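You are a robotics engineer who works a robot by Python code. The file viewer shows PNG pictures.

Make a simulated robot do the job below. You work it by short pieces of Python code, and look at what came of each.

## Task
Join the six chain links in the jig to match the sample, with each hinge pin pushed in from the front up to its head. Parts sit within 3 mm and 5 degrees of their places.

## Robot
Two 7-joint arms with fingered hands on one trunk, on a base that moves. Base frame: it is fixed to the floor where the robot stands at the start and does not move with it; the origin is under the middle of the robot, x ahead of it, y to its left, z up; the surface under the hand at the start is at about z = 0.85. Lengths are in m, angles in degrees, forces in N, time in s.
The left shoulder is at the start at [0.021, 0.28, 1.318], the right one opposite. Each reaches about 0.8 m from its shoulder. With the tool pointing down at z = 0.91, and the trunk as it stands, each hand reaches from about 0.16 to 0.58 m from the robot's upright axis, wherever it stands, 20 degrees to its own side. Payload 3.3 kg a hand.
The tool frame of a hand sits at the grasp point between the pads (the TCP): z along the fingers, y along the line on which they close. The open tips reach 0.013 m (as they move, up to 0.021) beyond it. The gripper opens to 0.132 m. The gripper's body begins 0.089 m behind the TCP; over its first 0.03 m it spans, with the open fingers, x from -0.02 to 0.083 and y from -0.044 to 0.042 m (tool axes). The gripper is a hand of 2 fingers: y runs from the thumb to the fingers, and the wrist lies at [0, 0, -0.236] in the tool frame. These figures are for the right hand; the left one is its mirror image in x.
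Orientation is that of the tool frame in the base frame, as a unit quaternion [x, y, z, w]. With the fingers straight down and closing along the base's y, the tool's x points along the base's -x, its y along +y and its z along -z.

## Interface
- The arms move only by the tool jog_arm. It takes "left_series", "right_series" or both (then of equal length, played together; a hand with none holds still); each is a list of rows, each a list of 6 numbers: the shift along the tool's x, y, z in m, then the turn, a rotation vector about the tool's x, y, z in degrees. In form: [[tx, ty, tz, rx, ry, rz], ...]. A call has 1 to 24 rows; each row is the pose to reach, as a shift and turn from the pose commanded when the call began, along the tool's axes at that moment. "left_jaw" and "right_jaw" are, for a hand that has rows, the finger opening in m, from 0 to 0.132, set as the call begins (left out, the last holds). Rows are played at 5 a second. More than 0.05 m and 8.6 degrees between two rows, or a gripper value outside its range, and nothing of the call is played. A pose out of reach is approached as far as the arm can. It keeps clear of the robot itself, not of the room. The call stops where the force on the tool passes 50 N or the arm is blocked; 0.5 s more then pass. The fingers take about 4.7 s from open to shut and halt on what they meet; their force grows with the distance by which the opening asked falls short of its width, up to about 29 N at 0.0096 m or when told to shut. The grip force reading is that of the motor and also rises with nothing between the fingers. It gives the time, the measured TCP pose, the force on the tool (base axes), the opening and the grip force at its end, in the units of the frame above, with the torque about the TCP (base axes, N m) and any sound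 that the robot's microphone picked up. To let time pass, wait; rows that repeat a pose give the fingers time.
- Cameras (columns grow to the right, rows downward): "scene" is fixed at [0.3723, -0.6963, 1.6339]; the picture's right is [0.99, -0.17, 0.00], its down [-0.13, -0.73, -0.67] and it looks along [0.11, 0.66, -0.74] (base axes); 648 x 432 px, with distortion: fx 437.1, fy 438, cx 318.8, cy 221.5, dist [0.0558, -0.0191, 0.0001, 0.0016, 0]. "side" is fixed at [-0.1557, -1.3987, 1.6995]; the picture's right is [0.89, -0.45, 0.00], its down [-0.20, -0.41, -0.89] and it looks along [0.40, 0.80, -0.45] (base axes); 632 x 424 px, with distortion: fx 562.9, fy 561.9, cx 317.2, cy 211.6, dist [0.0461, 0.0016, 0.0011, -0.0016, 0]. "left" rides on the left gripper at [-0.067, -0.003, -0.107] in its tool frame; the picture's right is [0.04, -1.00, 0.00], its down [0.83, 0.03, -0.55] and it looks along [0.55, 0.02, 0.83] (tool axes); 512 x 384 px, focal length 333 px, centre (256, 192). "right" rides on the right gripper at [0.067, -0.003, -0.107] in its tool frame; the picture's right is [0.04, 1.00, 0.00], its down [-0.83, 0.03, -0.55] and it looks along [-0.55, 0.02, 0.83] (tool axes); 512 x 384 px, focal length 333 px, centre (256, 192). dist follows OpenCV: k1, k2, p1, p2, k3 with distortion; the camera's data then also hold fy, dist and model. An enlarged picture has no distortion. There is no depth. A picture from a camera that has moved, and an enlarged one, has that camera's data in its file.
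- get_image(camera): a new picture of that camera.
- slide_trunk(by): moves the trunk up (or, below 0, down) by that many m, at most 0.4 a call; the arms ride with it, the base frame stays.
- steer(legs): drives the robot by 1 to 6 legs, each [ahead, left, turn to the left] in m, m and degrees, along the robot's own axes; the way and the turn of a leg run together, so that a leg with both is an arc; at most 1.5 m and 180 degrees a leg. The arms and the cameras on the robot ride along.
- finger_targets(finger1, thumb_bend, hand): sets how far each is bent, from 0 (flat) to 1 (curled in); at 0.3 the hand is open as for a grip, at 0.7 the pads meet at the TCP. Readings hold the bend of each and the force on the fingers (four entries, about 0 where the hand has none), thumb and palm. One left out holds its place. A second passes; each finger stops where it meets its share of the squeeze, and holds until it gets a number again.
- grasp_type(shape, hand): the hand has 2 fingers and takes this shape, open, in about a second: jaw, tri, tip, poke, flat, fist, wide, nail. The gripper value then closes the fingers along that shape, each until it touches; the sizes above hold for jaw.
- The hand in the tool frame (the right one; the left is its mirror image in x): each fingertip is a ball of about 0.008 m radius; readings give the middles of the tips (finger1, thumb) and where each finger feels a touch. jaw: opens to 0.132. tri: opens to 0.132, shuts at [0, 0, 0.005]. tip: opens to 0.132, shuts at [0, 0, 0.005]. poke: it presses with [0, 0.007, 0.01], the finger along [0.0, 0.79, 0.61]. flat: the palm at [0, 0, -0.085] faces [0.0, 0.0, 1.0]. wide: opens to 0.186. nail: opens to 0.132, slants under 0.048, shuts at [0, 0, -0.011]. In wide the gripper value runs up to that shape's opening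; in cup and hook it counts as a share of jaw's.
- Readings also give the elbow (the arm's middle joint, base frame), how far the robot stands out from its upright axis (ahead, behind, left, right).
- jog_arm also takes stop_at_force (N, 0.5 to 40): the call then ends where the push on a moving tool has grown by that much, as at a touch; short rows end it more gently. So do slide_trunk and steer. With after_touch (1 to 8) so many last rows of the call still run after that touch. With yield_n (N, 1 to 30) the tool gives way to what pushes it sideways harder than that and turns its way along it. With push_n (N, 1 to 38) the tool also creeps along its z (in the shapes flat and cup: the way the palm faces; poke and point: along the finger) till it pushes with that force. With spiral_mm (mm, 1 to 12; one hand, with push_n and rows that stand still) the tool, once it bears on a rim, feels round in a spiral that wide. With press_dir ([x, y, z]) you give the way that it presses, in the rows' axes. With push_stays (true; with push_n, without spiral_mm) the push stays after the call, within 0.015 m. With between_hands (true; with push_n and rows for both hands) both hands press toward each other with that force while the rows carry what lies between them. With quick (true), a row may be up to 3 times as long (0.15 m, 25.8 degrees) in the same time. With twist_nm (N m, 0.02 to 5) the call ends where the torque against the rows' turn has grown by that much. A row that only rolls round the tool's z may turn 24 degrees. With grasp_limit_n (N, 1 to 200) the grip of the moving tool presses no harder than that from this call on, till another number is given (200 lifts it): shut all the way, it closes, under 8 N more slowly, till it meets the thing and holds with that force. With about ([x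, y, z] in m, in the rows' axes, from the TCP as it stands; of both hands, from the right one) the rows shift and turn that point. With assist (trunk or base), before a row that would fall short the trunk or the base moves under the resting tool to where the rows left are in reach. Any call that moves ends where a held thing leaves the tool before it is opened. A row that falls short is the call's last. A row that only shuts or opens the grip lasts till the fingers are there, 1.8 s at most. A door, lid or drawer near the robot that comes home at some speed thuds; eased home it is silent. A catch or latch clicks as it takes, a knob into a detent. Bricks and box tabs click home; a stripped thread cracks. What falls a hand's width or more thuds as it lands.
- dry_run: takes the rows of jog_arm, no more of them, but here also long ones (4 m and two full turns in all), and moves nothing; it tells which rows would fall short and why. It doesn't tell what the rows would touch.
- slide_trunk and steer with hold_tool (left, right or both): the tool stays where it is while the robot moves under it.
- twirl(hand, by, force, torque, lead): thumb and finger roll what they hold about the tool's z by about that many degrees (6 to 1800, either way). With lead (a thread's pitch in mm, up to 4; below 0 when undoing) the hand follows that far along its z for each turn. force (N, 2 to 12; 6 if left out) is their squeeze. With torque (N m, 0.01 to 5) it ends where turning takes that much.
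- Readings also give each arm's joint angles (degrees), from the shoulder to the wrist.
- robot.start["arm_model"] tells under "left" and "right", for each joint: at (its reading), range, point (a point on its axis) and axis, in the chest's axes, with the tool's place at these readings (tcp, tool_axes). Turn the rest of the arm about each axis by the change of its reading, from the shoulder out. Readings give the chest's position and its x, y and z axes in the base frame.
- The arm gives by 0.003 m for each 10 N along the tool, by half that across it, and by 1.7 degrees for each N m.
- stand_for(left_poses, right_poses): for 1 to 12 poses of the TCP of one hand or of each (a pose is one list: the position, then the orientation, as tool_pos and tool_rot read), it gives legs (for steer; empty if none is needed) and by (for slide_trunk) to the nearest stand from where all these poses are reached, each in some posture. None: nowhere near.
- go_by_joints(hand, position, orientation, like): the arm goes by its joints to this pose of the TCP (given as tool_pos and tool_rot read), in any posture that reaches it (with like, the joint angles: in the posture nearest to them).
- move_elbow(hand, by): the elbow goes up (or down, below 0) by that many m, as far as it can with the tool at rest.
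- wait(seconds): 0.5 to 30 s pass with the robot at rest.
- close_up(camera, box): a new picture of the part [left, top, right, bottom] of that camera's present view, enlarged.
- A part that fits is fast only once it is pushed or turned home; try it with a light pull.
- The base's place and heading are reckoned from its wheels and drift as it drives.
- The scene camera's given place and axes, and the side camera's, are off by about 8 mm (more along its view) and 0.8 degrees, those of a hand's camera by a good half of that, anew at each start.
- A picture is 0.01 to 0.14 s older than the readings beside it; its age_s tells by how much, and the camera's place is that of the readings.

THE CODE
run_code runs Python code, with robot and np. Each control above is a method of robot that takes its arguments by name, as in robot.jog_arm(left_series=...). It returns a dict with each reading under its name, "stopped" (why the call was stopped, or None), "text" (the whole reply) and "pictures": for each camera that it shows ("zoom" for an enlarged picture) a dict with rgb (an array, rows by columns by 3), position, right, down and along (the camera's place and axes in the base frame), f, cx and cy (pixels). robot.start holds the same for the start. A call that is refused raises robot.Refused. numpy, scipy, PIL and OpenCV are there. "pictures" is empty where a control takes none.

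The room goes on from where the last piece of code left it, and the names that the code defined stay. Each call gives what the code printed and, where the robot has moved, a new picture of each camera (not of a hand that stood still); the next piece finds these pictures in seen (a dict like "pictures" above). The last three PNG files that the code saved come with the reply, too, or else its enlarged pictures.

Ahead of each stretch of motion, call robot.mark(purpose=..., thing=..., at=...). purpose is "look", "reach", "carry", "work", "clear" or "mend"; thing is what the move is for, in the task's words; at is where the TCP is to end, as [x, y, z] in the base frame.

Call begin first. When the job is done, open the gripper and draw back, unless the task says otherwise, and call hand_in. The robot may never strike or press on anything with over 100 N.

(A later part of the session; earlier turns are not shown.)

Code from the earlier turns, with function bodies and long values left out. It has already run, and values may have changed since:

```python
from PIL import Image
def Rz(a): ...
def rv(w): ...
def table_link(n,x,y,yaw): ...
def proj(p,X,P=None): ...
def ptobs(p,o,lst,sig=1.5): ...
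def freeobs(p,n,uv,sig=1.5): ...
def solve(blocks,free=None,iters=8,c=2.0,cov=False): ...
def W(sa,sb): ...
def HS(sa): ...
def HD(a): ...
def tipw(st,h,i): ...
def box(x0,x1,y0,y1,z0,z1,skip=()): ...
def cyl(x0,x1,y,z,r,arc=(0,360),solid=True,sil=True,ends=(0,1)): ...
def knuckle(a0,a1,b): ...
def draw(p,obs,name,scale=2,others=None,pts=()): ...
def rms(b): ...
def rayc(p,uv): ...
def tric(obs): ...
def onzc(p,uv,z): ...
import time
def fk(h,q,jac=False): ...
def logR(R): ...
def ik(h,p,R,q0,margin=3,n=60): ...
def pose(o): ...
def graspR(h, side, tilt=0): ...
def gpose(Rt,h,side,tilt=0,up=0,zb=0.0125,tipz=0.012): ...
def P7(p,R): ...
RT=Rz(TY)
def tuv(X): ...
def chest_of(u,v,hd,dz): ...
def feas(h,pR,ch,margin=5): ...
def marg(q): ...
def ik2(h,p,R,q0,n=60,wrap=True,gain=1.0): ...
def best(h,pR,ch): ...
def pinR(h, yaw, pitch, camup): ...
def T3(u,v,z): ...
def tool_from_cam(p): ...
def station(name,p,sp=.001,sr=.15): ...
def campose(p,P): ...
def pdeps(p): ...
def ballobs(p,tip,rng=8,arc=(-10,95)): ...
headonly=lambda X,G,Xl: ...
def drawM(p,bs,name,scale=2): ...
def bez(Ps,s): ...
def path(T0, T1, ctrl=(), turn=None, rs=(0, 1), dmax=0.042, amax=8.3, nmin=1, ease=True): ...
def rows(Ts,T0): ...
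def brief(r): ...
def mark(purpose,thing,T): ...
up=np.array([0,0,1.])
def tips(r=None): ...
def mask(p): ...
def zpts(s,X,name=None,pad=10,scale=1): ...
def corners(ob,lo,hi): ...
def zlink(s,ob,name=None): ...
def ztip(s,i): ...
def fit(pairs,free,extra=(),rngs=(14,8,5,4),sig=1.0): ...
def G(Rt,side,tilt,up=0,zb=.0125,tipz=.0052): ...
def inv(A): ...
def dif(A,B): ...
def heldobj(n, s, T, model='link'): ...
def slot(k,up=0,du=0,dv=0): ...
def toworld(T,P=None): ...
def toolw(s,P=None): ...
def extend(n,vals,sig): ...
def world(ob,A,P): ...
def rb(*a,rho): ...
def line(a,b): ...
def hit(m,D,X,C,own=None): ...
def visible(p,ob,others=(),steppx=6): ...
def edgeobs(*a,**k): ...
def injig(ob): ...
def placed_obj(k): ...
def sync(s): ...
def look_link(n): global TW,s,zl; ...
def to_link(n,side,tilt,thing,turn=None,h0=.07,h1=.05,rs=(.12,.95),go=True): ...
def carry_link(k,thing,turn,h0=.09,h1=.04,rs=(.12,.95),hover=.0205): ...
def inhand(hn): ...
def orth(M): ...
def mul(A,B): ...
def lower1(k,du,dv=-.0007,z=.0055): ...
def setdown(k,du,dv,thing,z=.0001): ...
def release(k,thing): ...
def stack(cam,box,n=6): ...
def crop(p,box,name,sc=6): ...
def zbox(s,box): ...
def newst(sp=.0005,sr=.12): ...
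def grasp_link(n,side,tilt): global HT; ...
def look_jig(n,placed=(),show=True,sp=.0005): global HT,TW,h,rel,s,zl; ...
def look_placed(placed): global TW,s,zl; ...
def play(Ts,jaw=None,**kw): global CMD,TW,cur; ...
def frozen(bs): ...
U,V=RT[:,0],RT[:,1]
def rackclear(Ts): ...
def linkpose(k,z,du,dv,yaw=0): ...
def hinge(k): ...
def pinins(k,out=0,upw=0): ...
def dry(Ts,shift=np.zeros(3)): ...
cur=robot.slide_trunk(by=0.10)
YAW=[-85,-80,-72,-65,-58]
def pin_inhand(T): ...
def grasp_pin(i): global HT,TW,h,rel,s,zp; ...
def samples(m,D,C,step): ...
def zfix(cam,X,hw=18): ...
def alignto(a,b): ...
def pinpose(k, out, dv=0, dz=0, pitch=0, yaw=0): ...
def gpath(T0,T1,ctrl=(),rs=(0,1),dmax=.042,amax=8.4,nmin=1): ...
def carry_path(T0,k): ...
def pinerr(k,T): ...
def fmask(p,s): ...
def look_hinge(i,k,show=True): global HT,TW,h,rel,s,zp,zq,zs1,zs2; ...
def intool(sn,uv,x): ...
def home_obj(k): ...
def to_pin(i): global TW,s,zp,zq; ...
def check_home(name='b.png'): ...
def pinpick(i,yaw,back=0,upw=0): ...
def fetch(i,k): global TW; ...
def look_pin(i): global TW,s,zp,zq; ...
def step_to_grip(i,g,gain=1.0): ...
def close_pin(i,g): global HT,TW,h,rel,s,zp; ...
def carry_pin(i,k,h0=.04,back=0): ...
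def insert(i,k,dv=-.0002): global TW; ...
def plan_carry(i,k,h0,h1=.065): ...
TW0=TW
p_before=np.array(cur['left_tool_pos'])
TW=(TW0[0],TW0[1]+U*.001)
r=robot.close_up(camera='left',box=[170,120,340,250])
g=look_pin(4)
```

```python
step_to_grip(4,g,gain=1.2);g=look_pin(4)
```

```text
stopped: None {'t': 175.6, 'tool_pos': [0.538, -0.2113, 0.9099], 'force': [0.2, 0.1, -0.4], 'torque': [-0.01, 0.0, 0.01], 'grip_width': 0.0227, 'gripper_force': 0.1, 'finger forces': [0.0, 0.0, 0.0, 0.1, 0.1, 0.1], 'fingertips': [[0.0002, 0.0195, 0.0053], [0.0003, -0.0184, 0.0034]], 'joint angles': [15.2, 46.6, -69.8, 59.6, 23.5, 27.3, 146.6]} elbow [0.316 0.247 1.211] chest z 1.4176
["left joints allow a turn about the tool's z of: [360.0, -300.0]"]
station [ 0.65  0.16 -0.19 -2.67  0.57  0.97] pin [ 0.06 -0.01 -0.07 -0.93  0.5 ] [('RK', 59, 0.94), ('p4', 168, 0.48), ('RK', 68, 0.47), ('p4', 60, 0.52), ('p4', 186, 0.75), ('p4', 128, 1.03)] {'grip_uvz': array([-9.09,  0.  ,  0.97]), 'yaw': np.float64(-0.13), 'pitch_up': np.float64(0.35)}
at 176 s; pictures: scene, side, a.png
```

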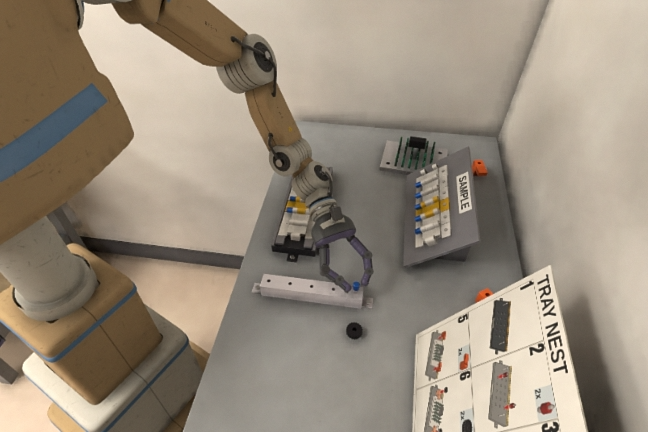

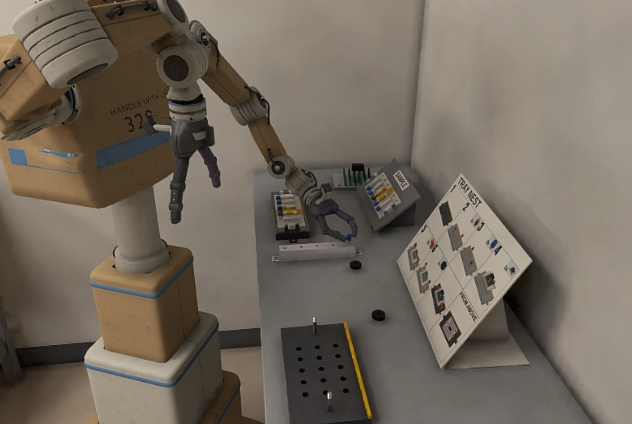

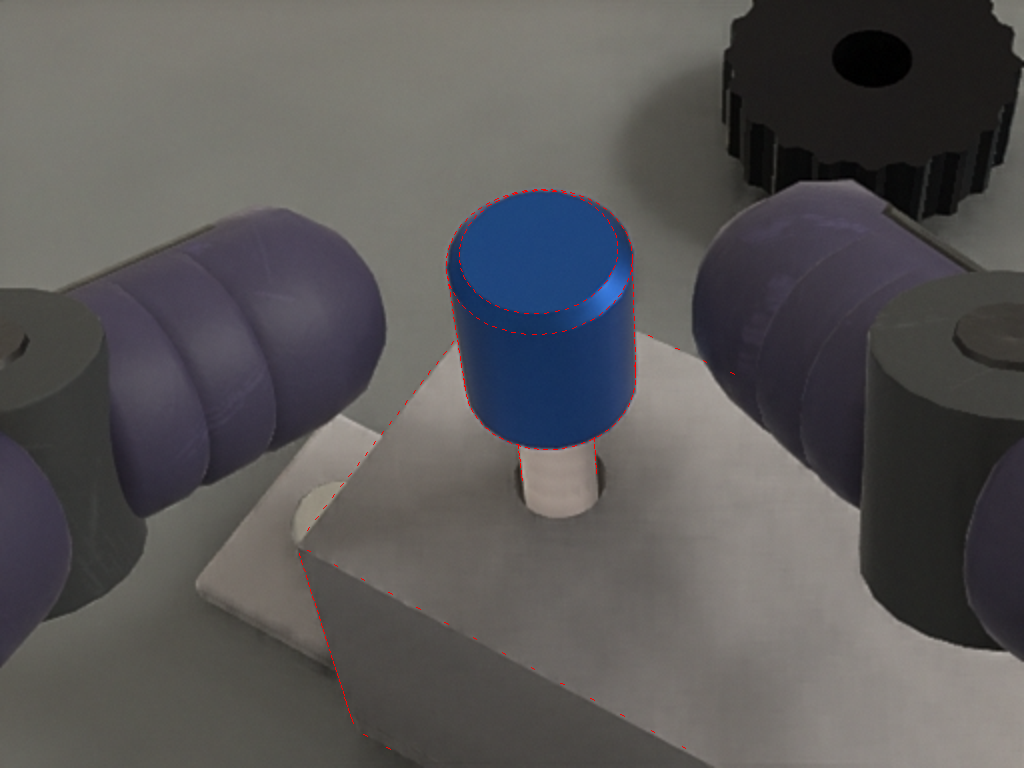

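```python
close_pin(4,g);plan_carry(4,5,.05)
```

```text
stopped: None {'t': 176.9, 'tool_pos': [0.5381, -0.2112, 0.9099], 'force': [0.4, -0.8, 0.0], 'torque': [0.0, 0.0, 0.0], 'grip_width': 0.011, 'gripper_force': 12.9, 'finger forces': [10.9, 0.1, 0.0, 0.1, 10.9, 0.0], 'fingertips': [[-0.0006, 0.0114, 0.0048], [-0.0002, -0.012, 0.0038]], 'joint angles': [15.2, 46.6, -69.8, 59.6, 23.5, 27.3, 146.6]} elbow [0.316 0.247 1.211] chest z 1.4176
['left_mean force: [-0.16, -0.12, 0.27]', 'left_touch: [[-0.0002, 0.0068, 0.0049], [-0.0002, -0.0071, 0.0043]]', "left joints allow a turn about the tool's z of: [360.0, -300.0]"]
{'grip_uvz': array([-9.09, -0.19,  0.21]), 'yaw': np.float64(-0.17), 'pitch_up': np.float64(0.67)} [('p4_s76', 131, 0.47)]
23 [[0.579, -0.026, 0.892], [0.579, -0.022, 0.899], [0.577, -0.014, 0.905], [0.572, -0.004, 0.91], [0.564, 0.008, 0.915], [0.555, 0.02, 0.919], [0.544, 0.033, 0.922], [0.531, 0.046, 0.925], [0.518, 0.059, 0.927], [0.504, 0.072, 0.928], [0.49, 0.085, 0.928], [0.475, 0.097, 0.928], [0.461, 0.107, 0.927], [0.447, 0.117, 0.926], [0.434, 0.125, 0.923], [0.423, 0.131, 0.92], [0.413, 0.135, 0.915], [0.405, 0.137, 0.91], [0.399, 0.141, 0.9], [0.398, 0.142, 0.888], [0.404, 0.142, 0.886]]
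at 177 s; pictures: scene, left, side, a.png
```

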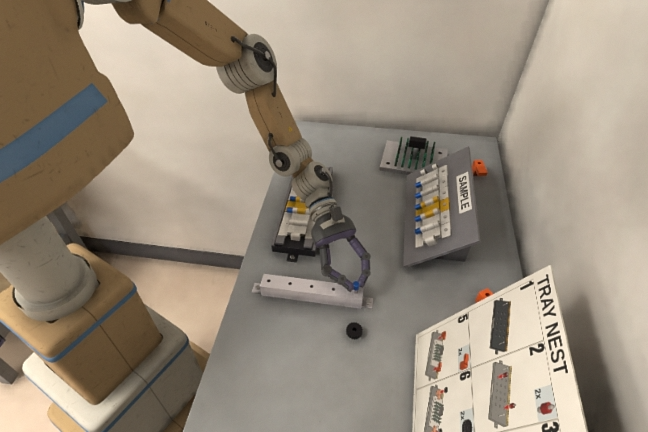

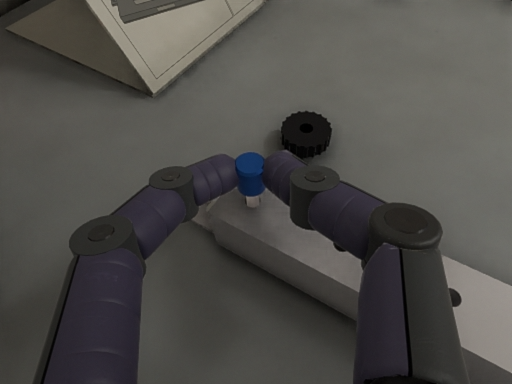

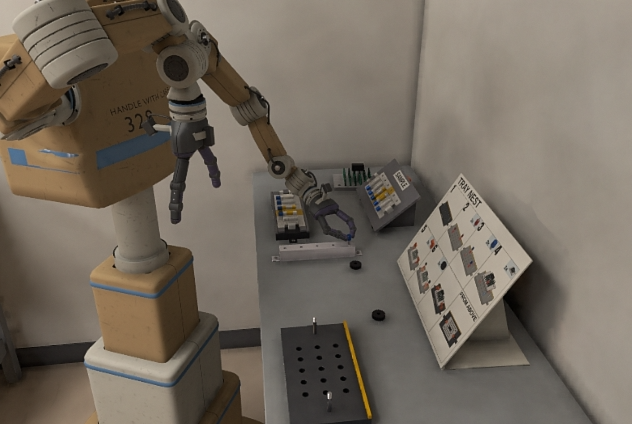

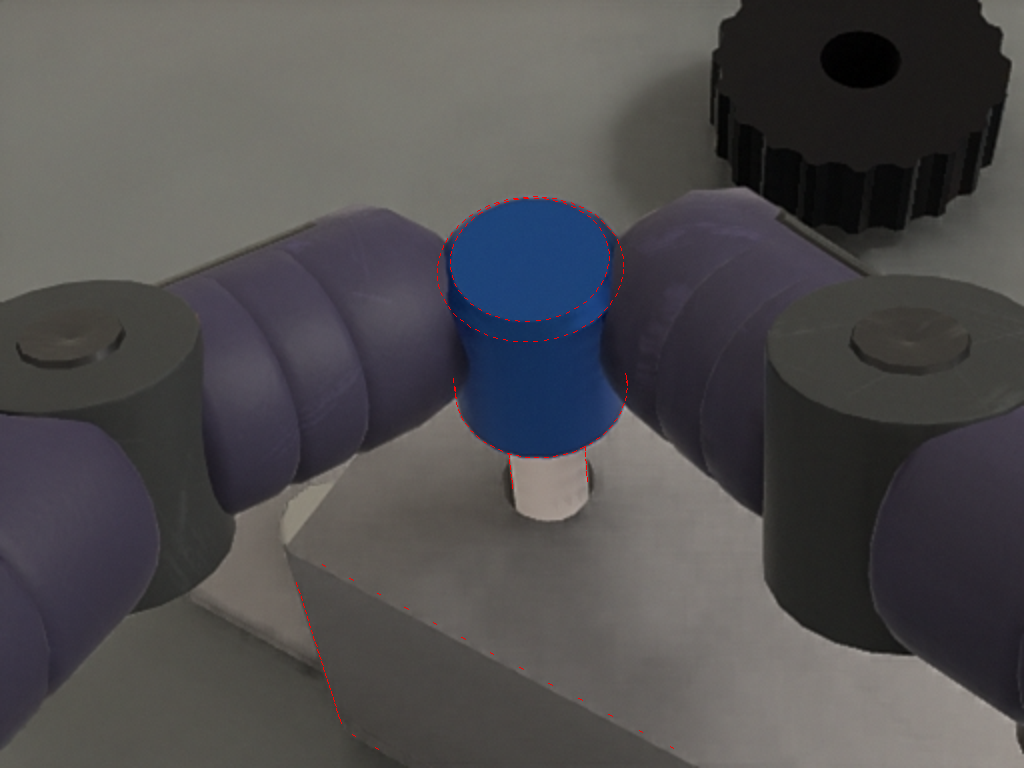

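```python
b=carry_pin(4,5,h0=.05)
```

```text
23 [[0.579, -0.026, 0.892], [0.579, -0.022, 0.899], [0.577, -0.014, 0.905], [0.572, -0.004, 0.91], [0.564, 0.008, 0.915], [0.555, 0.02, 0.919], [0.544, 0.033, 0.922], [0.531, 0.046, 0.925], [0.518, 0.059, 0.927], [0.504, 0.072, 0.928], [0.49, 0.085, 0.928], [0.475, 0.097, 0.928], [0.461, 0.107, 0.927], [0.447, 0.117, 0.926], [0.434, 0.125, 0.923], [0.423, 0.131, 0.92], [0.413, 0.135, 0.915], [0.405, 0.137, 0.91], [0.399, 0.141, 0.9], [0.398, 0.142, 0.888], [0.404, 0.142, 0.886]]
every row is in reach
stopped: None {'t': 182.0, 'tool_pos': [0.3768, 0.0194, 0.8892], 'force': [0.2, 0.5, 0.0], 'torque': [0.0, -0.02, 0.01], 'grip_width': 0.011, 'gripper_force': 12.6, 'finger forces': [10.8, 0.0, 0.0, 0.1, 10.8, 0.1], 'fingertips': [[-0.0006, 0.0114, 0.0048], [-0.0002, -0.012, 0.0038]], 'joint angles': [16.1, 69.1, -104.6, 121.3, 32.1, -58.6, 3.3]} elbow [0.309 0.327 1.294] chest z 1.4174
['left_touch: [[-0.0003, 0.0069, 0.0045], [-0.0004, -0.007, 0.0044]]', "left joints allow a turn about the tool's z of: [190.0, -180.0]"]
pin {'head': array([-50.11,   0.16,   1.12]), 'tip': array([-5.63,  0.48,  0.76]), 'yaw': 0.41, 'pitch_up': -0.47}
station [-0.03 -0.18  0.22  6.16 -1.27  2.55] {'grip_uvz': array([-9.03, -0.2 ,  0.31]), 'yaw': np.float64(0.06), 'pitch_up': np.float64(0.25)} fit [('le', 'J', 2.46), ('le', 'k4', 0.74), ('le', 'k5', 0.63), ('le', 'J', 1.37), ('le', 'k5', 0.47), ('le', 'p4_s77', 0.43), ('le', 'k4', 1.06), ('le', 'k5', 0.85), ('sc', 'k3', 1.87), ('sc', 'k4', 0.99), ('sc', 'k5', 1.19), ('si', 'k2', 0.7), ('si', 'k3', 1.36), ('si', 'k4', 1.91), ('si', 'k5', 1.42), ('sc', 'p4_s77', 0.7)]
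[('k0', [0.55, 95.55, 0.0]), ('k1', [0.23, 57.94, -0.12]), ('k2', [0.13, 19.43, -0.4]), ('k3', [0.37, -18.35, 0.09]), ('k4', [0.56, -56.51, 0.04]), ('k5', [0.32, -93.94, 0.08])]
at 182 s; pictures: scene, left, side, a.png, b.png, c.png
```

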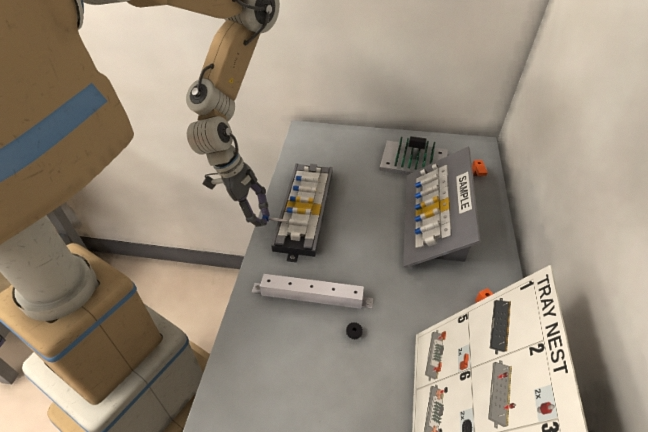

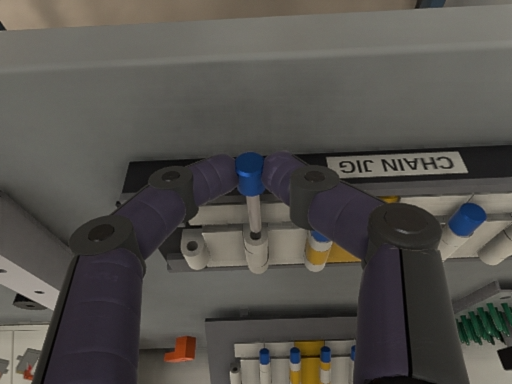

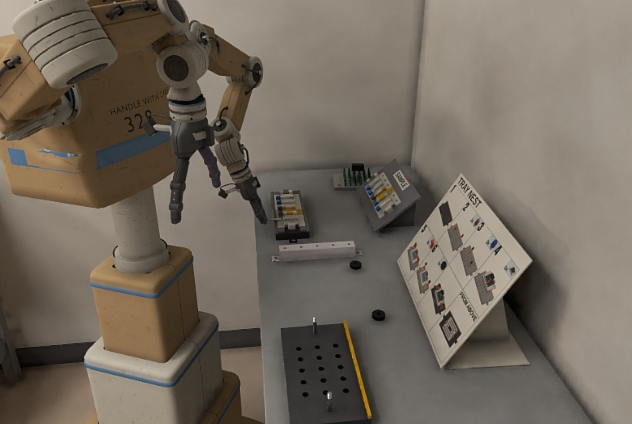

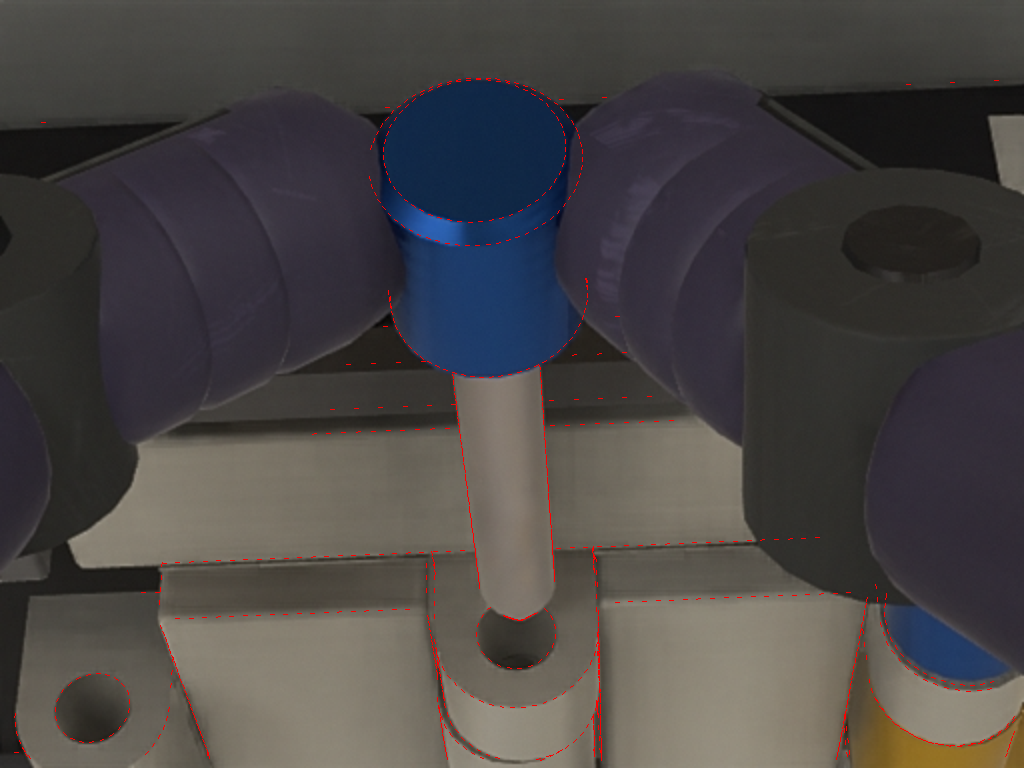

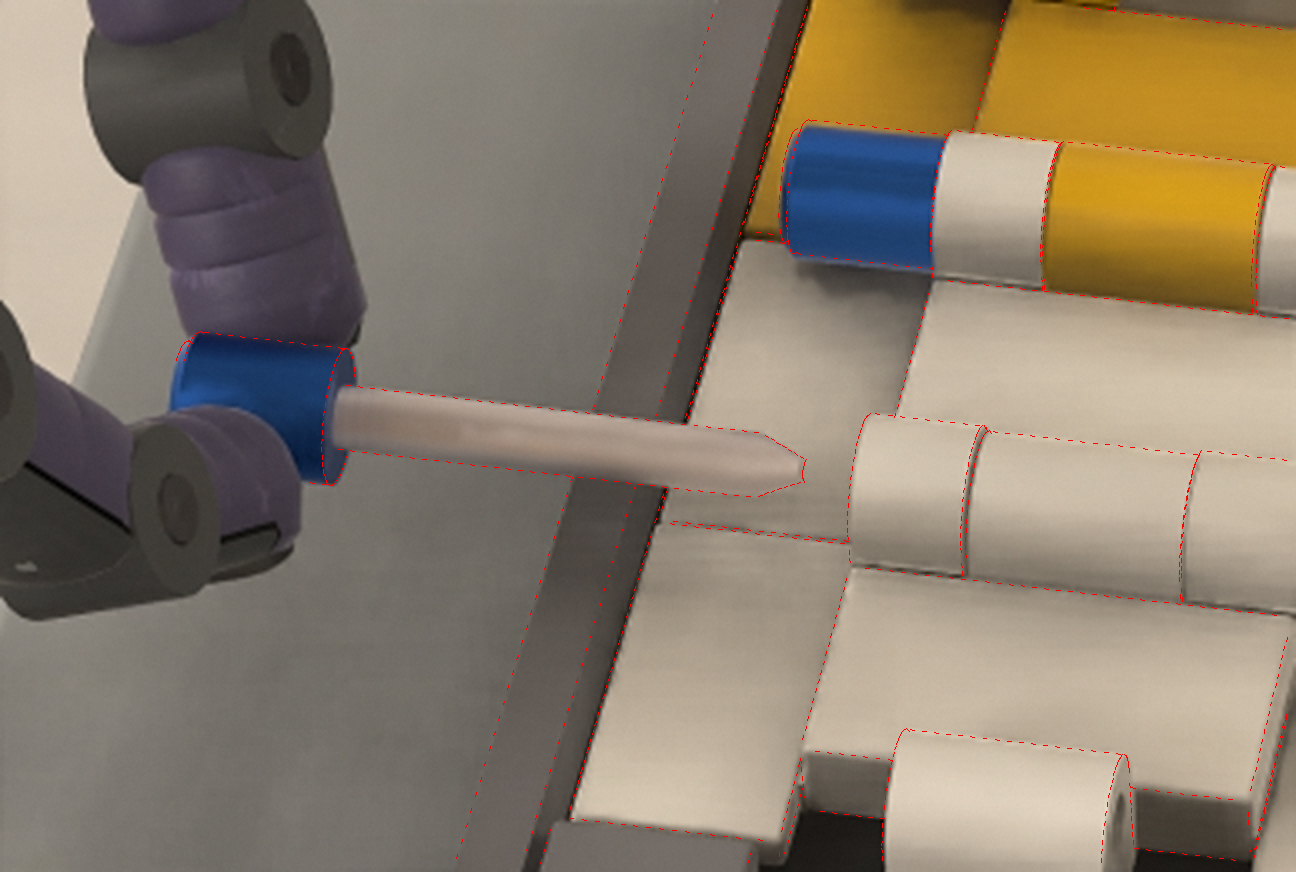

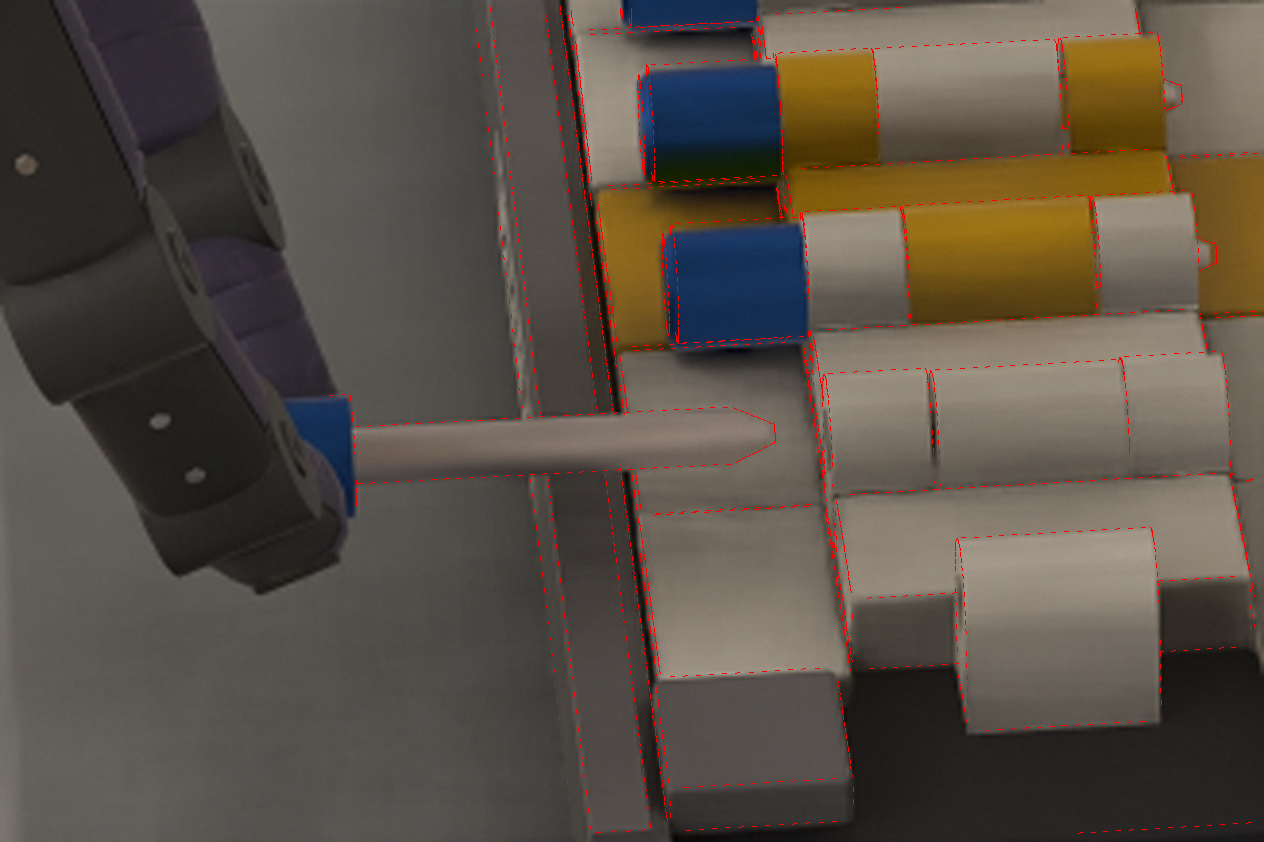

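```python
mark('work','hinge pin',pinpose(5,0))
Ts=[pinpose(5,o_,dv=-.0002,dz=.0003,pitch=-1.0) for o_ in (.047,.043,.038,.033,.028,.023,.018,.013,.008,.004,.001,-.0015,-.004)]
play(Ts,stop_at_force=8);print('force uvz',RT.T@cur['left_force'])
if not cur['stopped']: TW=(TW[0],TW[1]-U*.0035)
b=look_hinge(4,5)
```

```text
stopped: None {'t': 184.9, 'tool_pos': [0.4239, 0.0014, 0.8916], 'force': [-4.7, 1.9, 0.0], 'torque': [-0.01, 0.06, 0.01], 'grip_width': 0.0112, 'gripper_force': 13.1, 'finger forces': [13.3, 0.0, 0.0, 0.0, 11.0, 0.1], 'fingertips': [[0.0005, 0.0111, 0.0044], [-0.0002, -0.012, 0.0038]], 'joint angles': [24.4, 72.6, -96.2, 117.8, 0.7, -53.2, 24.4]} elbow [0.327 0.323 1.316] chest z 1.4175
['left_touch: [[-0.0004, 0.0071, 0.0075], [-0.0009, -0.0064, 0.0052]]', "left joints allow a turn about the tool's z of: [210.0, -150.0]"]
force uvz [-5.0643  0.2289  0.    ]
pin {'head': array([ 0.04, -0.23,  1.15]), 'tip': array([44.49, -0.28, -0.33]), 'yaw': -0.06, 'pitch_up': -1.91}
station [-0.01 -0.66  0.63 -6.75  2.91 -4.2 ] {'grip_uvz': array([-8.56, -0.41,  0.87]), 'yaw': np.float64(0.22), 'pitch_up': np.float64(-0.64)} fit [('le', 'k4', 1.17), ('le', 'k5', 0.81), ('le', 'J', 0.64), ('le', 'k5', 0.69), ('le', 'p4_s78', 0.56), ('le', 'k4', 1.44), ('le', 'k5', 1.1), ('sc', 'k3', 1.96), ('sc', 'k4', 0.95), ('sc', 'k5', 1.18), ('si', 'k2', 0.56), ('si', 'k3', 0.9), ('si', 'k4', 1.39), ('si', 'k5', 1.39)]
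[('k0', [0.55, 95.55, 0.0]), ('k1', [0.14, 57.64, -0.08]), ('k2', [0.07, 19.55, -0.47]), ('k3', [0.22, -18.82, 0.02]), ('k4', [0.35, -56.59, 0.35]), ('k5', [0.5, -94.41, 0.04])]
at 185 s; pictures: scene, left, side, a.png, b.png, c.png
```

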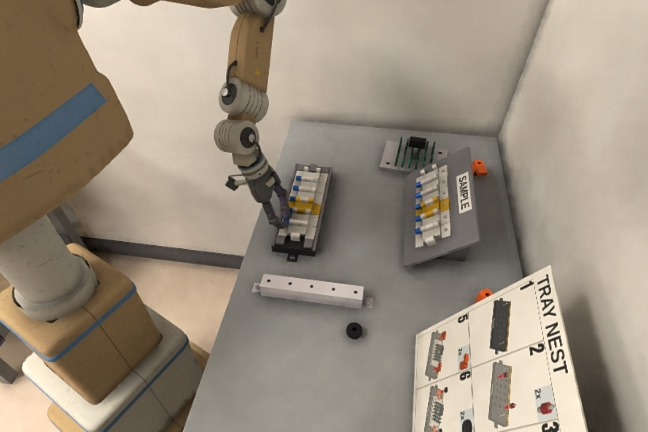

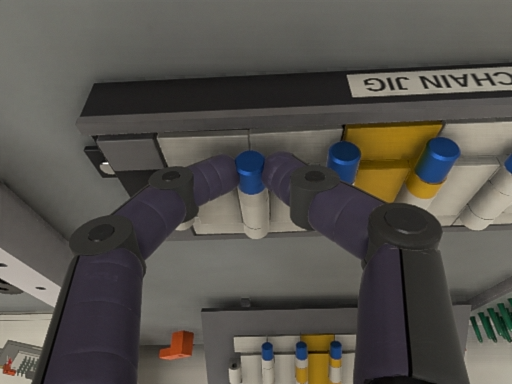

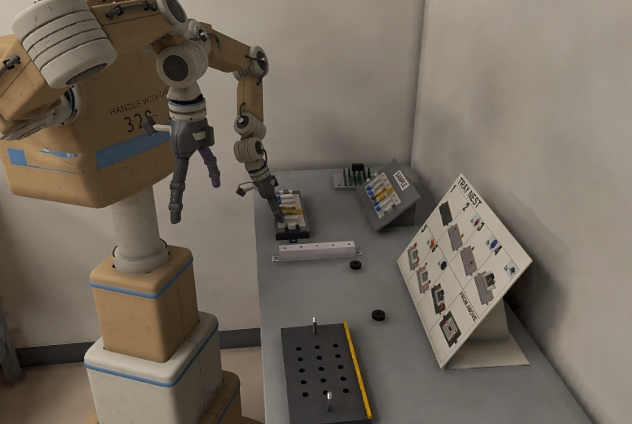

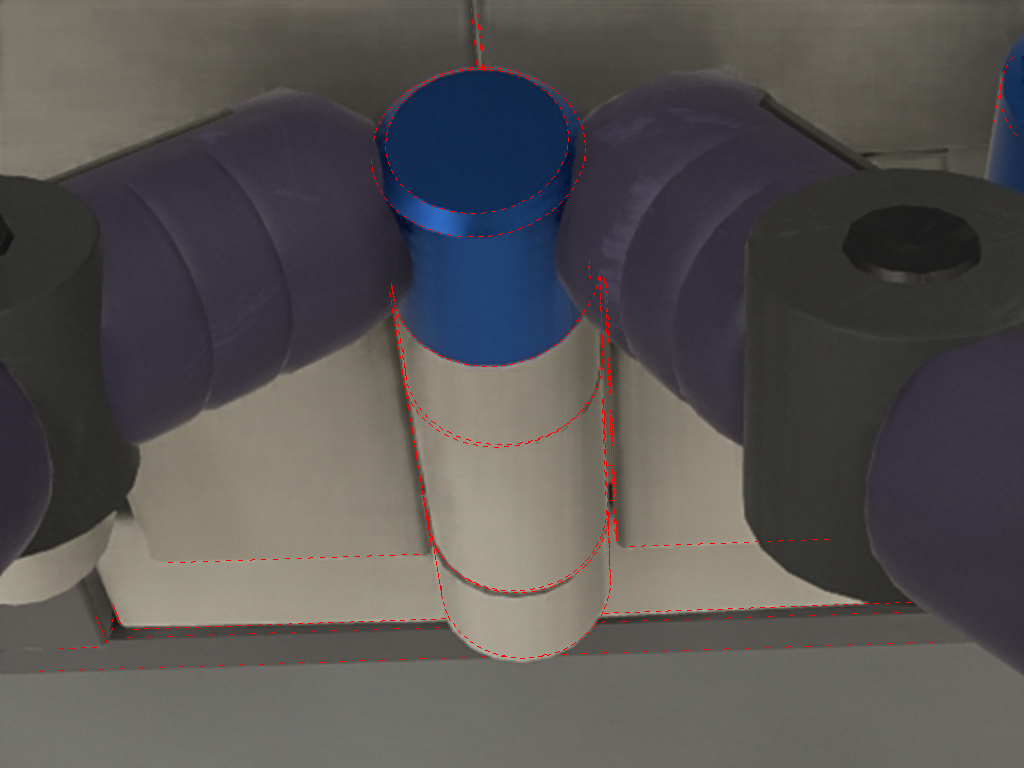

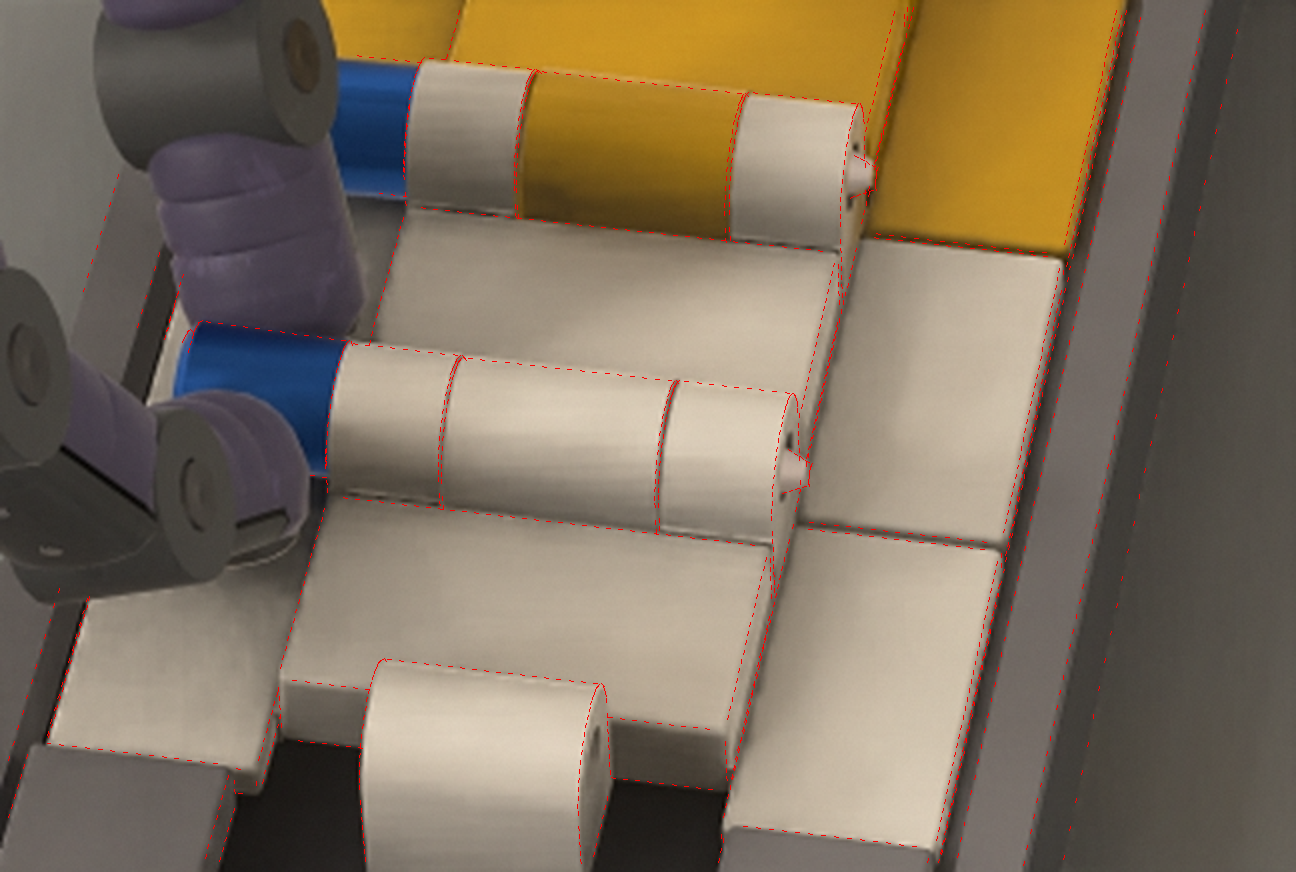

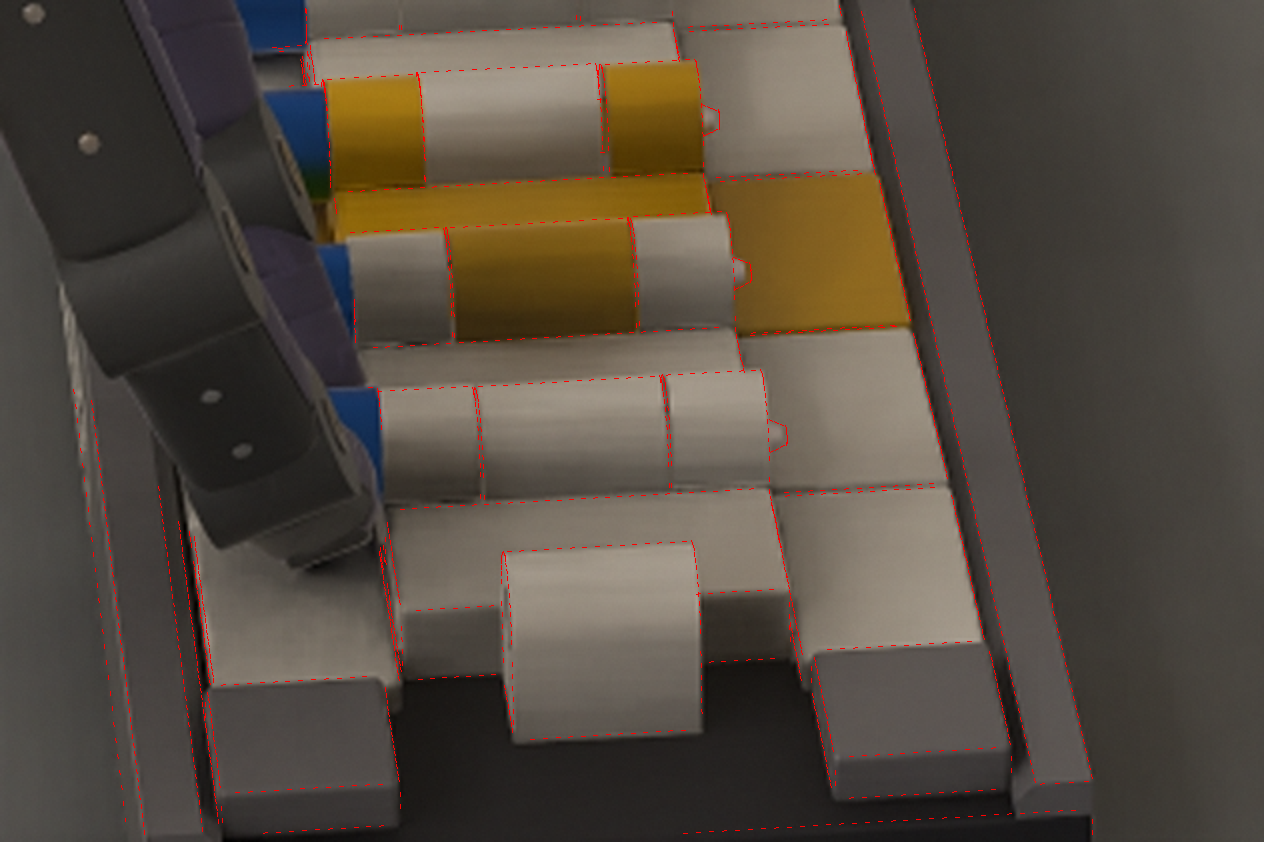

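```python
TW0=TW
Ta=(TW[0],TW[1]-U*.004+up*.001);Tb=(TW[0],TW[1]-U*.007+up*.016);Te=(TW[0],TW[1]-U*.02+V*.04+up*.13)
Ts=[Ta,Tb]+path(Tb,Te,ctrl=[Tb[1]+up*.05],dmax=.035)
d=dry(Ts);print(d.split('\n')[0]);assert d.startswith('every row')
mark('clear','hinge pin',Te)
Tq=(TW[0],TW[1]-U*.0015);play([Tq]*4,jaw=.022);home_obj(5);TW=TW0
assert cur['left_grip_width']>.018 and not cur['stopped']
play(Ts)
```

```text
every row is in reach
stopped: None {'t': 186.0, 'tool_pos': [0.4251, 0.0016, 0.8906], 'force': [-3.6, -0.2, 0.6], 'torque': [-0.02, -0.03, 0.02], 'grip_width': 0.0203, 'gripper_force': 0.1, 'finger forces': [0.0, 0.1, 0.1, 0.0, 2.5, 0.1], 'fingertips': [[0.0001, 0.0159, 0.0045], [0.0001, -0.0177, 0.0046]], 'joint angles': [24.2, 72.6, -96.3, 117.8, 1.4, -53.3, 24.1]} elbow [0.327 0.323 1.316] chest z 1.4175
['left_mean force: [-2.61, 0.3, 0.26]', 'left_touch: [-, [0.0048, -0.0209, 0.0126]]', "left joints allow a turn about the tool's z of: [210.0, -150.0]"]
stopped: None {'t': 188.2, 'tool_pos': [0.4174, 0.0457, 1.0203], 'force': [0.3, 0.9, 0.0], 'torque': [0.0, 0.0, 0.0], 'grip_width': 0.022, 'gripper_force': 0.1, 'finger forces': [0.0, 0.1, 0.0, 0.0, 0.0, 0.0], 'fingertips': [[0.0001, 0.0191, 0.0051], [0.0002, -0.0203, 0.0049]], 'joint angles': [27.3, 100.1, -91.4, 144.0, -10.3, -51.8, 30.1]} elbow [0.287 0.365 1.438] chest z 1.418
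["left joints allow a turn about the tool's z of: [200.0, -140.0]"]
at 188 s; pictures: scene, left, side
```

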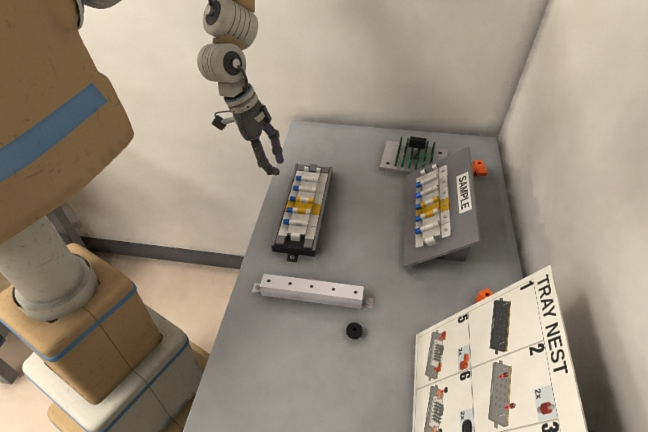

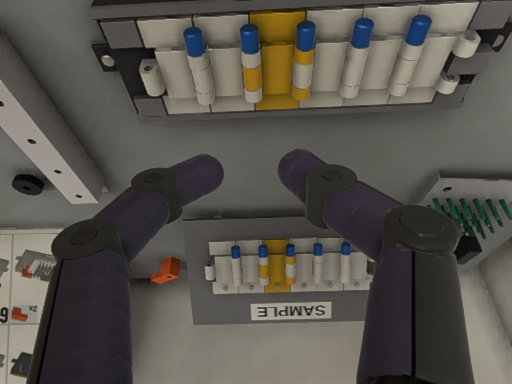

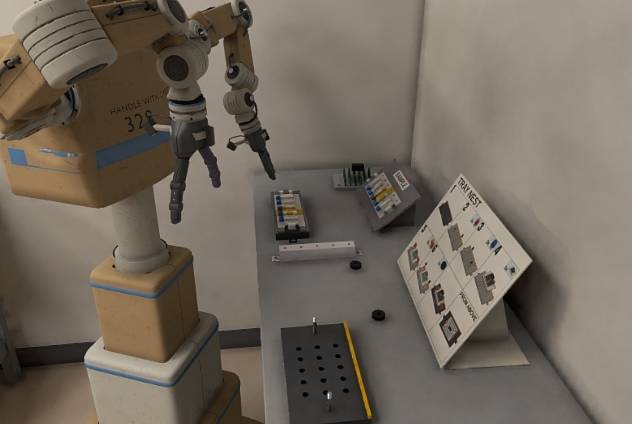

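```python
s=newst();zs=check_home('b.png')
def cu(cam,box): return robot.close_up(camera=cam,box=box)['pictures']['zoom']['rgb']
A=cu('scene',[265,155,345,265]);B=cu('scene',[395,150,475,260]);print(A.shape,B.shape)
Image.fromarray(np.hstack([A,B]).astype(np.uint8)).resize((2*(A.shape[1]+B.shape[1]),2*A.shape[0]),Image.LANCZOS).save('a.png')
C=cu('side',[262,184,318,244]);Image.fromarray(C.astype(np.uint8)).resize((2*C.shape[1],2*C.shape[0]),Image.LANCZOS).save('b.png')
D=cu('left',[110,0,490,130]);E=cu('left',[195,225,385,300]);print(D.shape,E.shape)
Image.fromarray(np.vstack([D,E]).astype(np.uint8)).resize((2*D.shape[1],2*(D.shape[0]+E.shape[0])),Image.LANCZOS).save('c.png')
```

```text
[('k0', [0.39, 95.07, -0.15]), ('k1', [0.32, 57.46, -0.2]), ('k2', [0.31, 19.66, -0.45]), ('k3', [0.41, -18.45, -0.01]), ('k4', [0.52, -56.6, -0.03]), ('k5', [0.53, -95.11, 0.13])]
head gaps mm [('h1', np.float64(0.18)), ('h2', np.float64(0.16)), ('h3', np.float64(0.18)), ('h4', np.float64(0.25)), ('h5', np.float64(0.13))]
(436, 648, 3) (436, 648, 3)
(384, 512, 3) (384, 512, 3)
at 188 s; pictures: b.png, c.png
```

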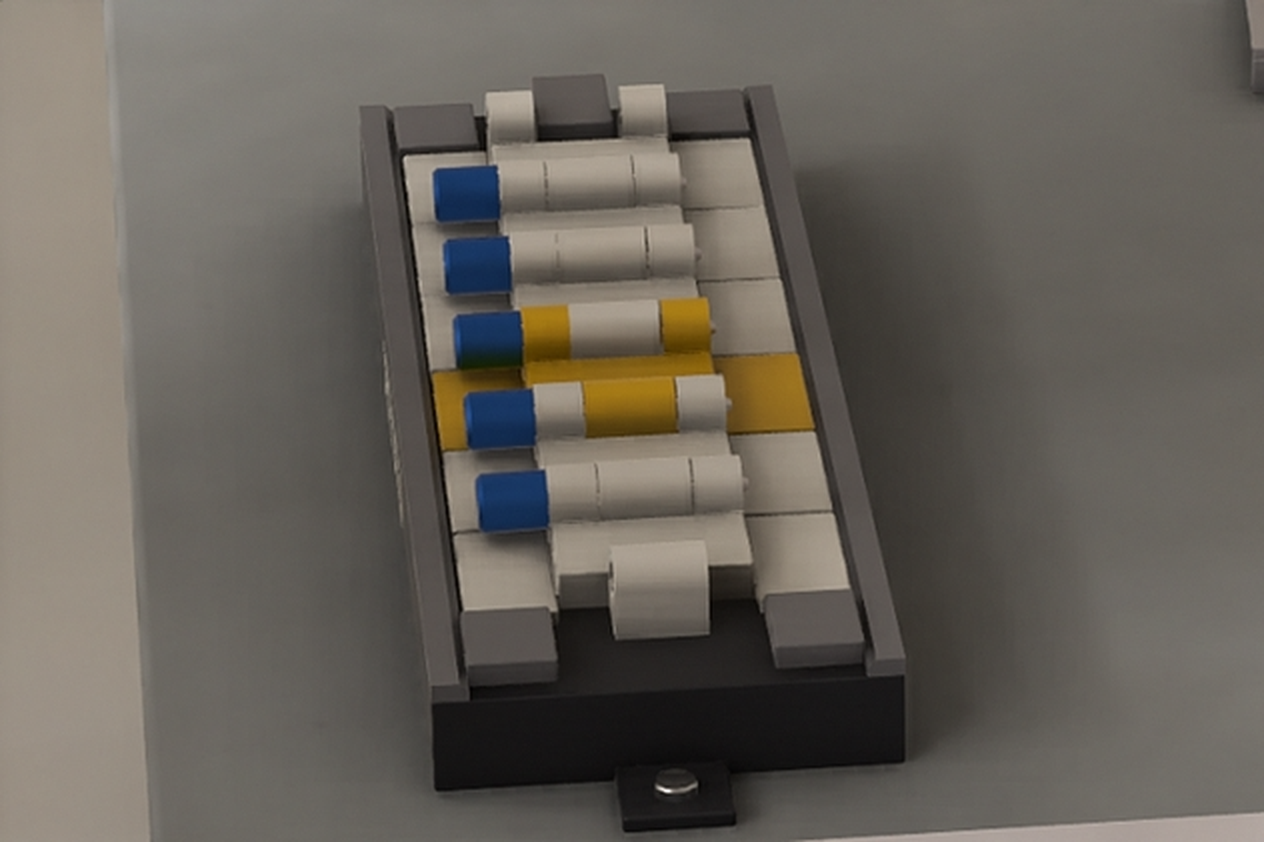

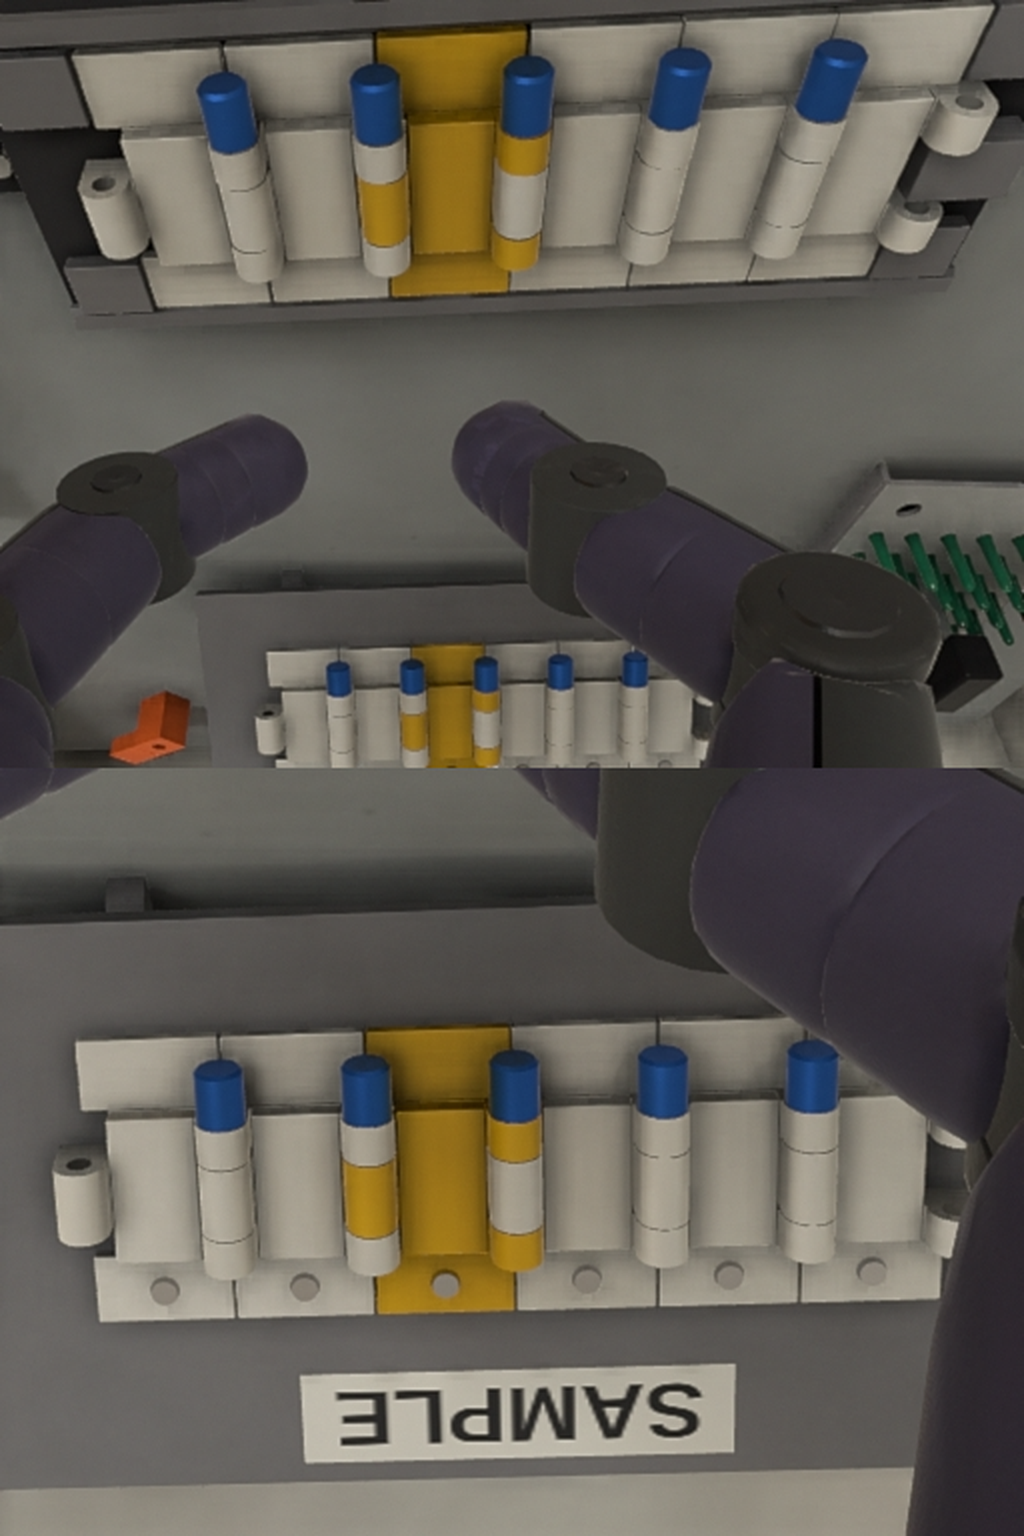

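```python
o=[]
for c_ in ('scene','side'):
    a0=robot.start['pictures'][c_]['rgb'];a1=robot.get_image(camera=c_)['pictures'][c_]['rgb']
    o.append(np.hstack([a0[:424,:632],a1[:424,:632]]))
Image.fromarray(np.vstack(o).astype(np.uint8)).save('cmp.png')
```

```text
at 188 s; pictures: cmp.png
```

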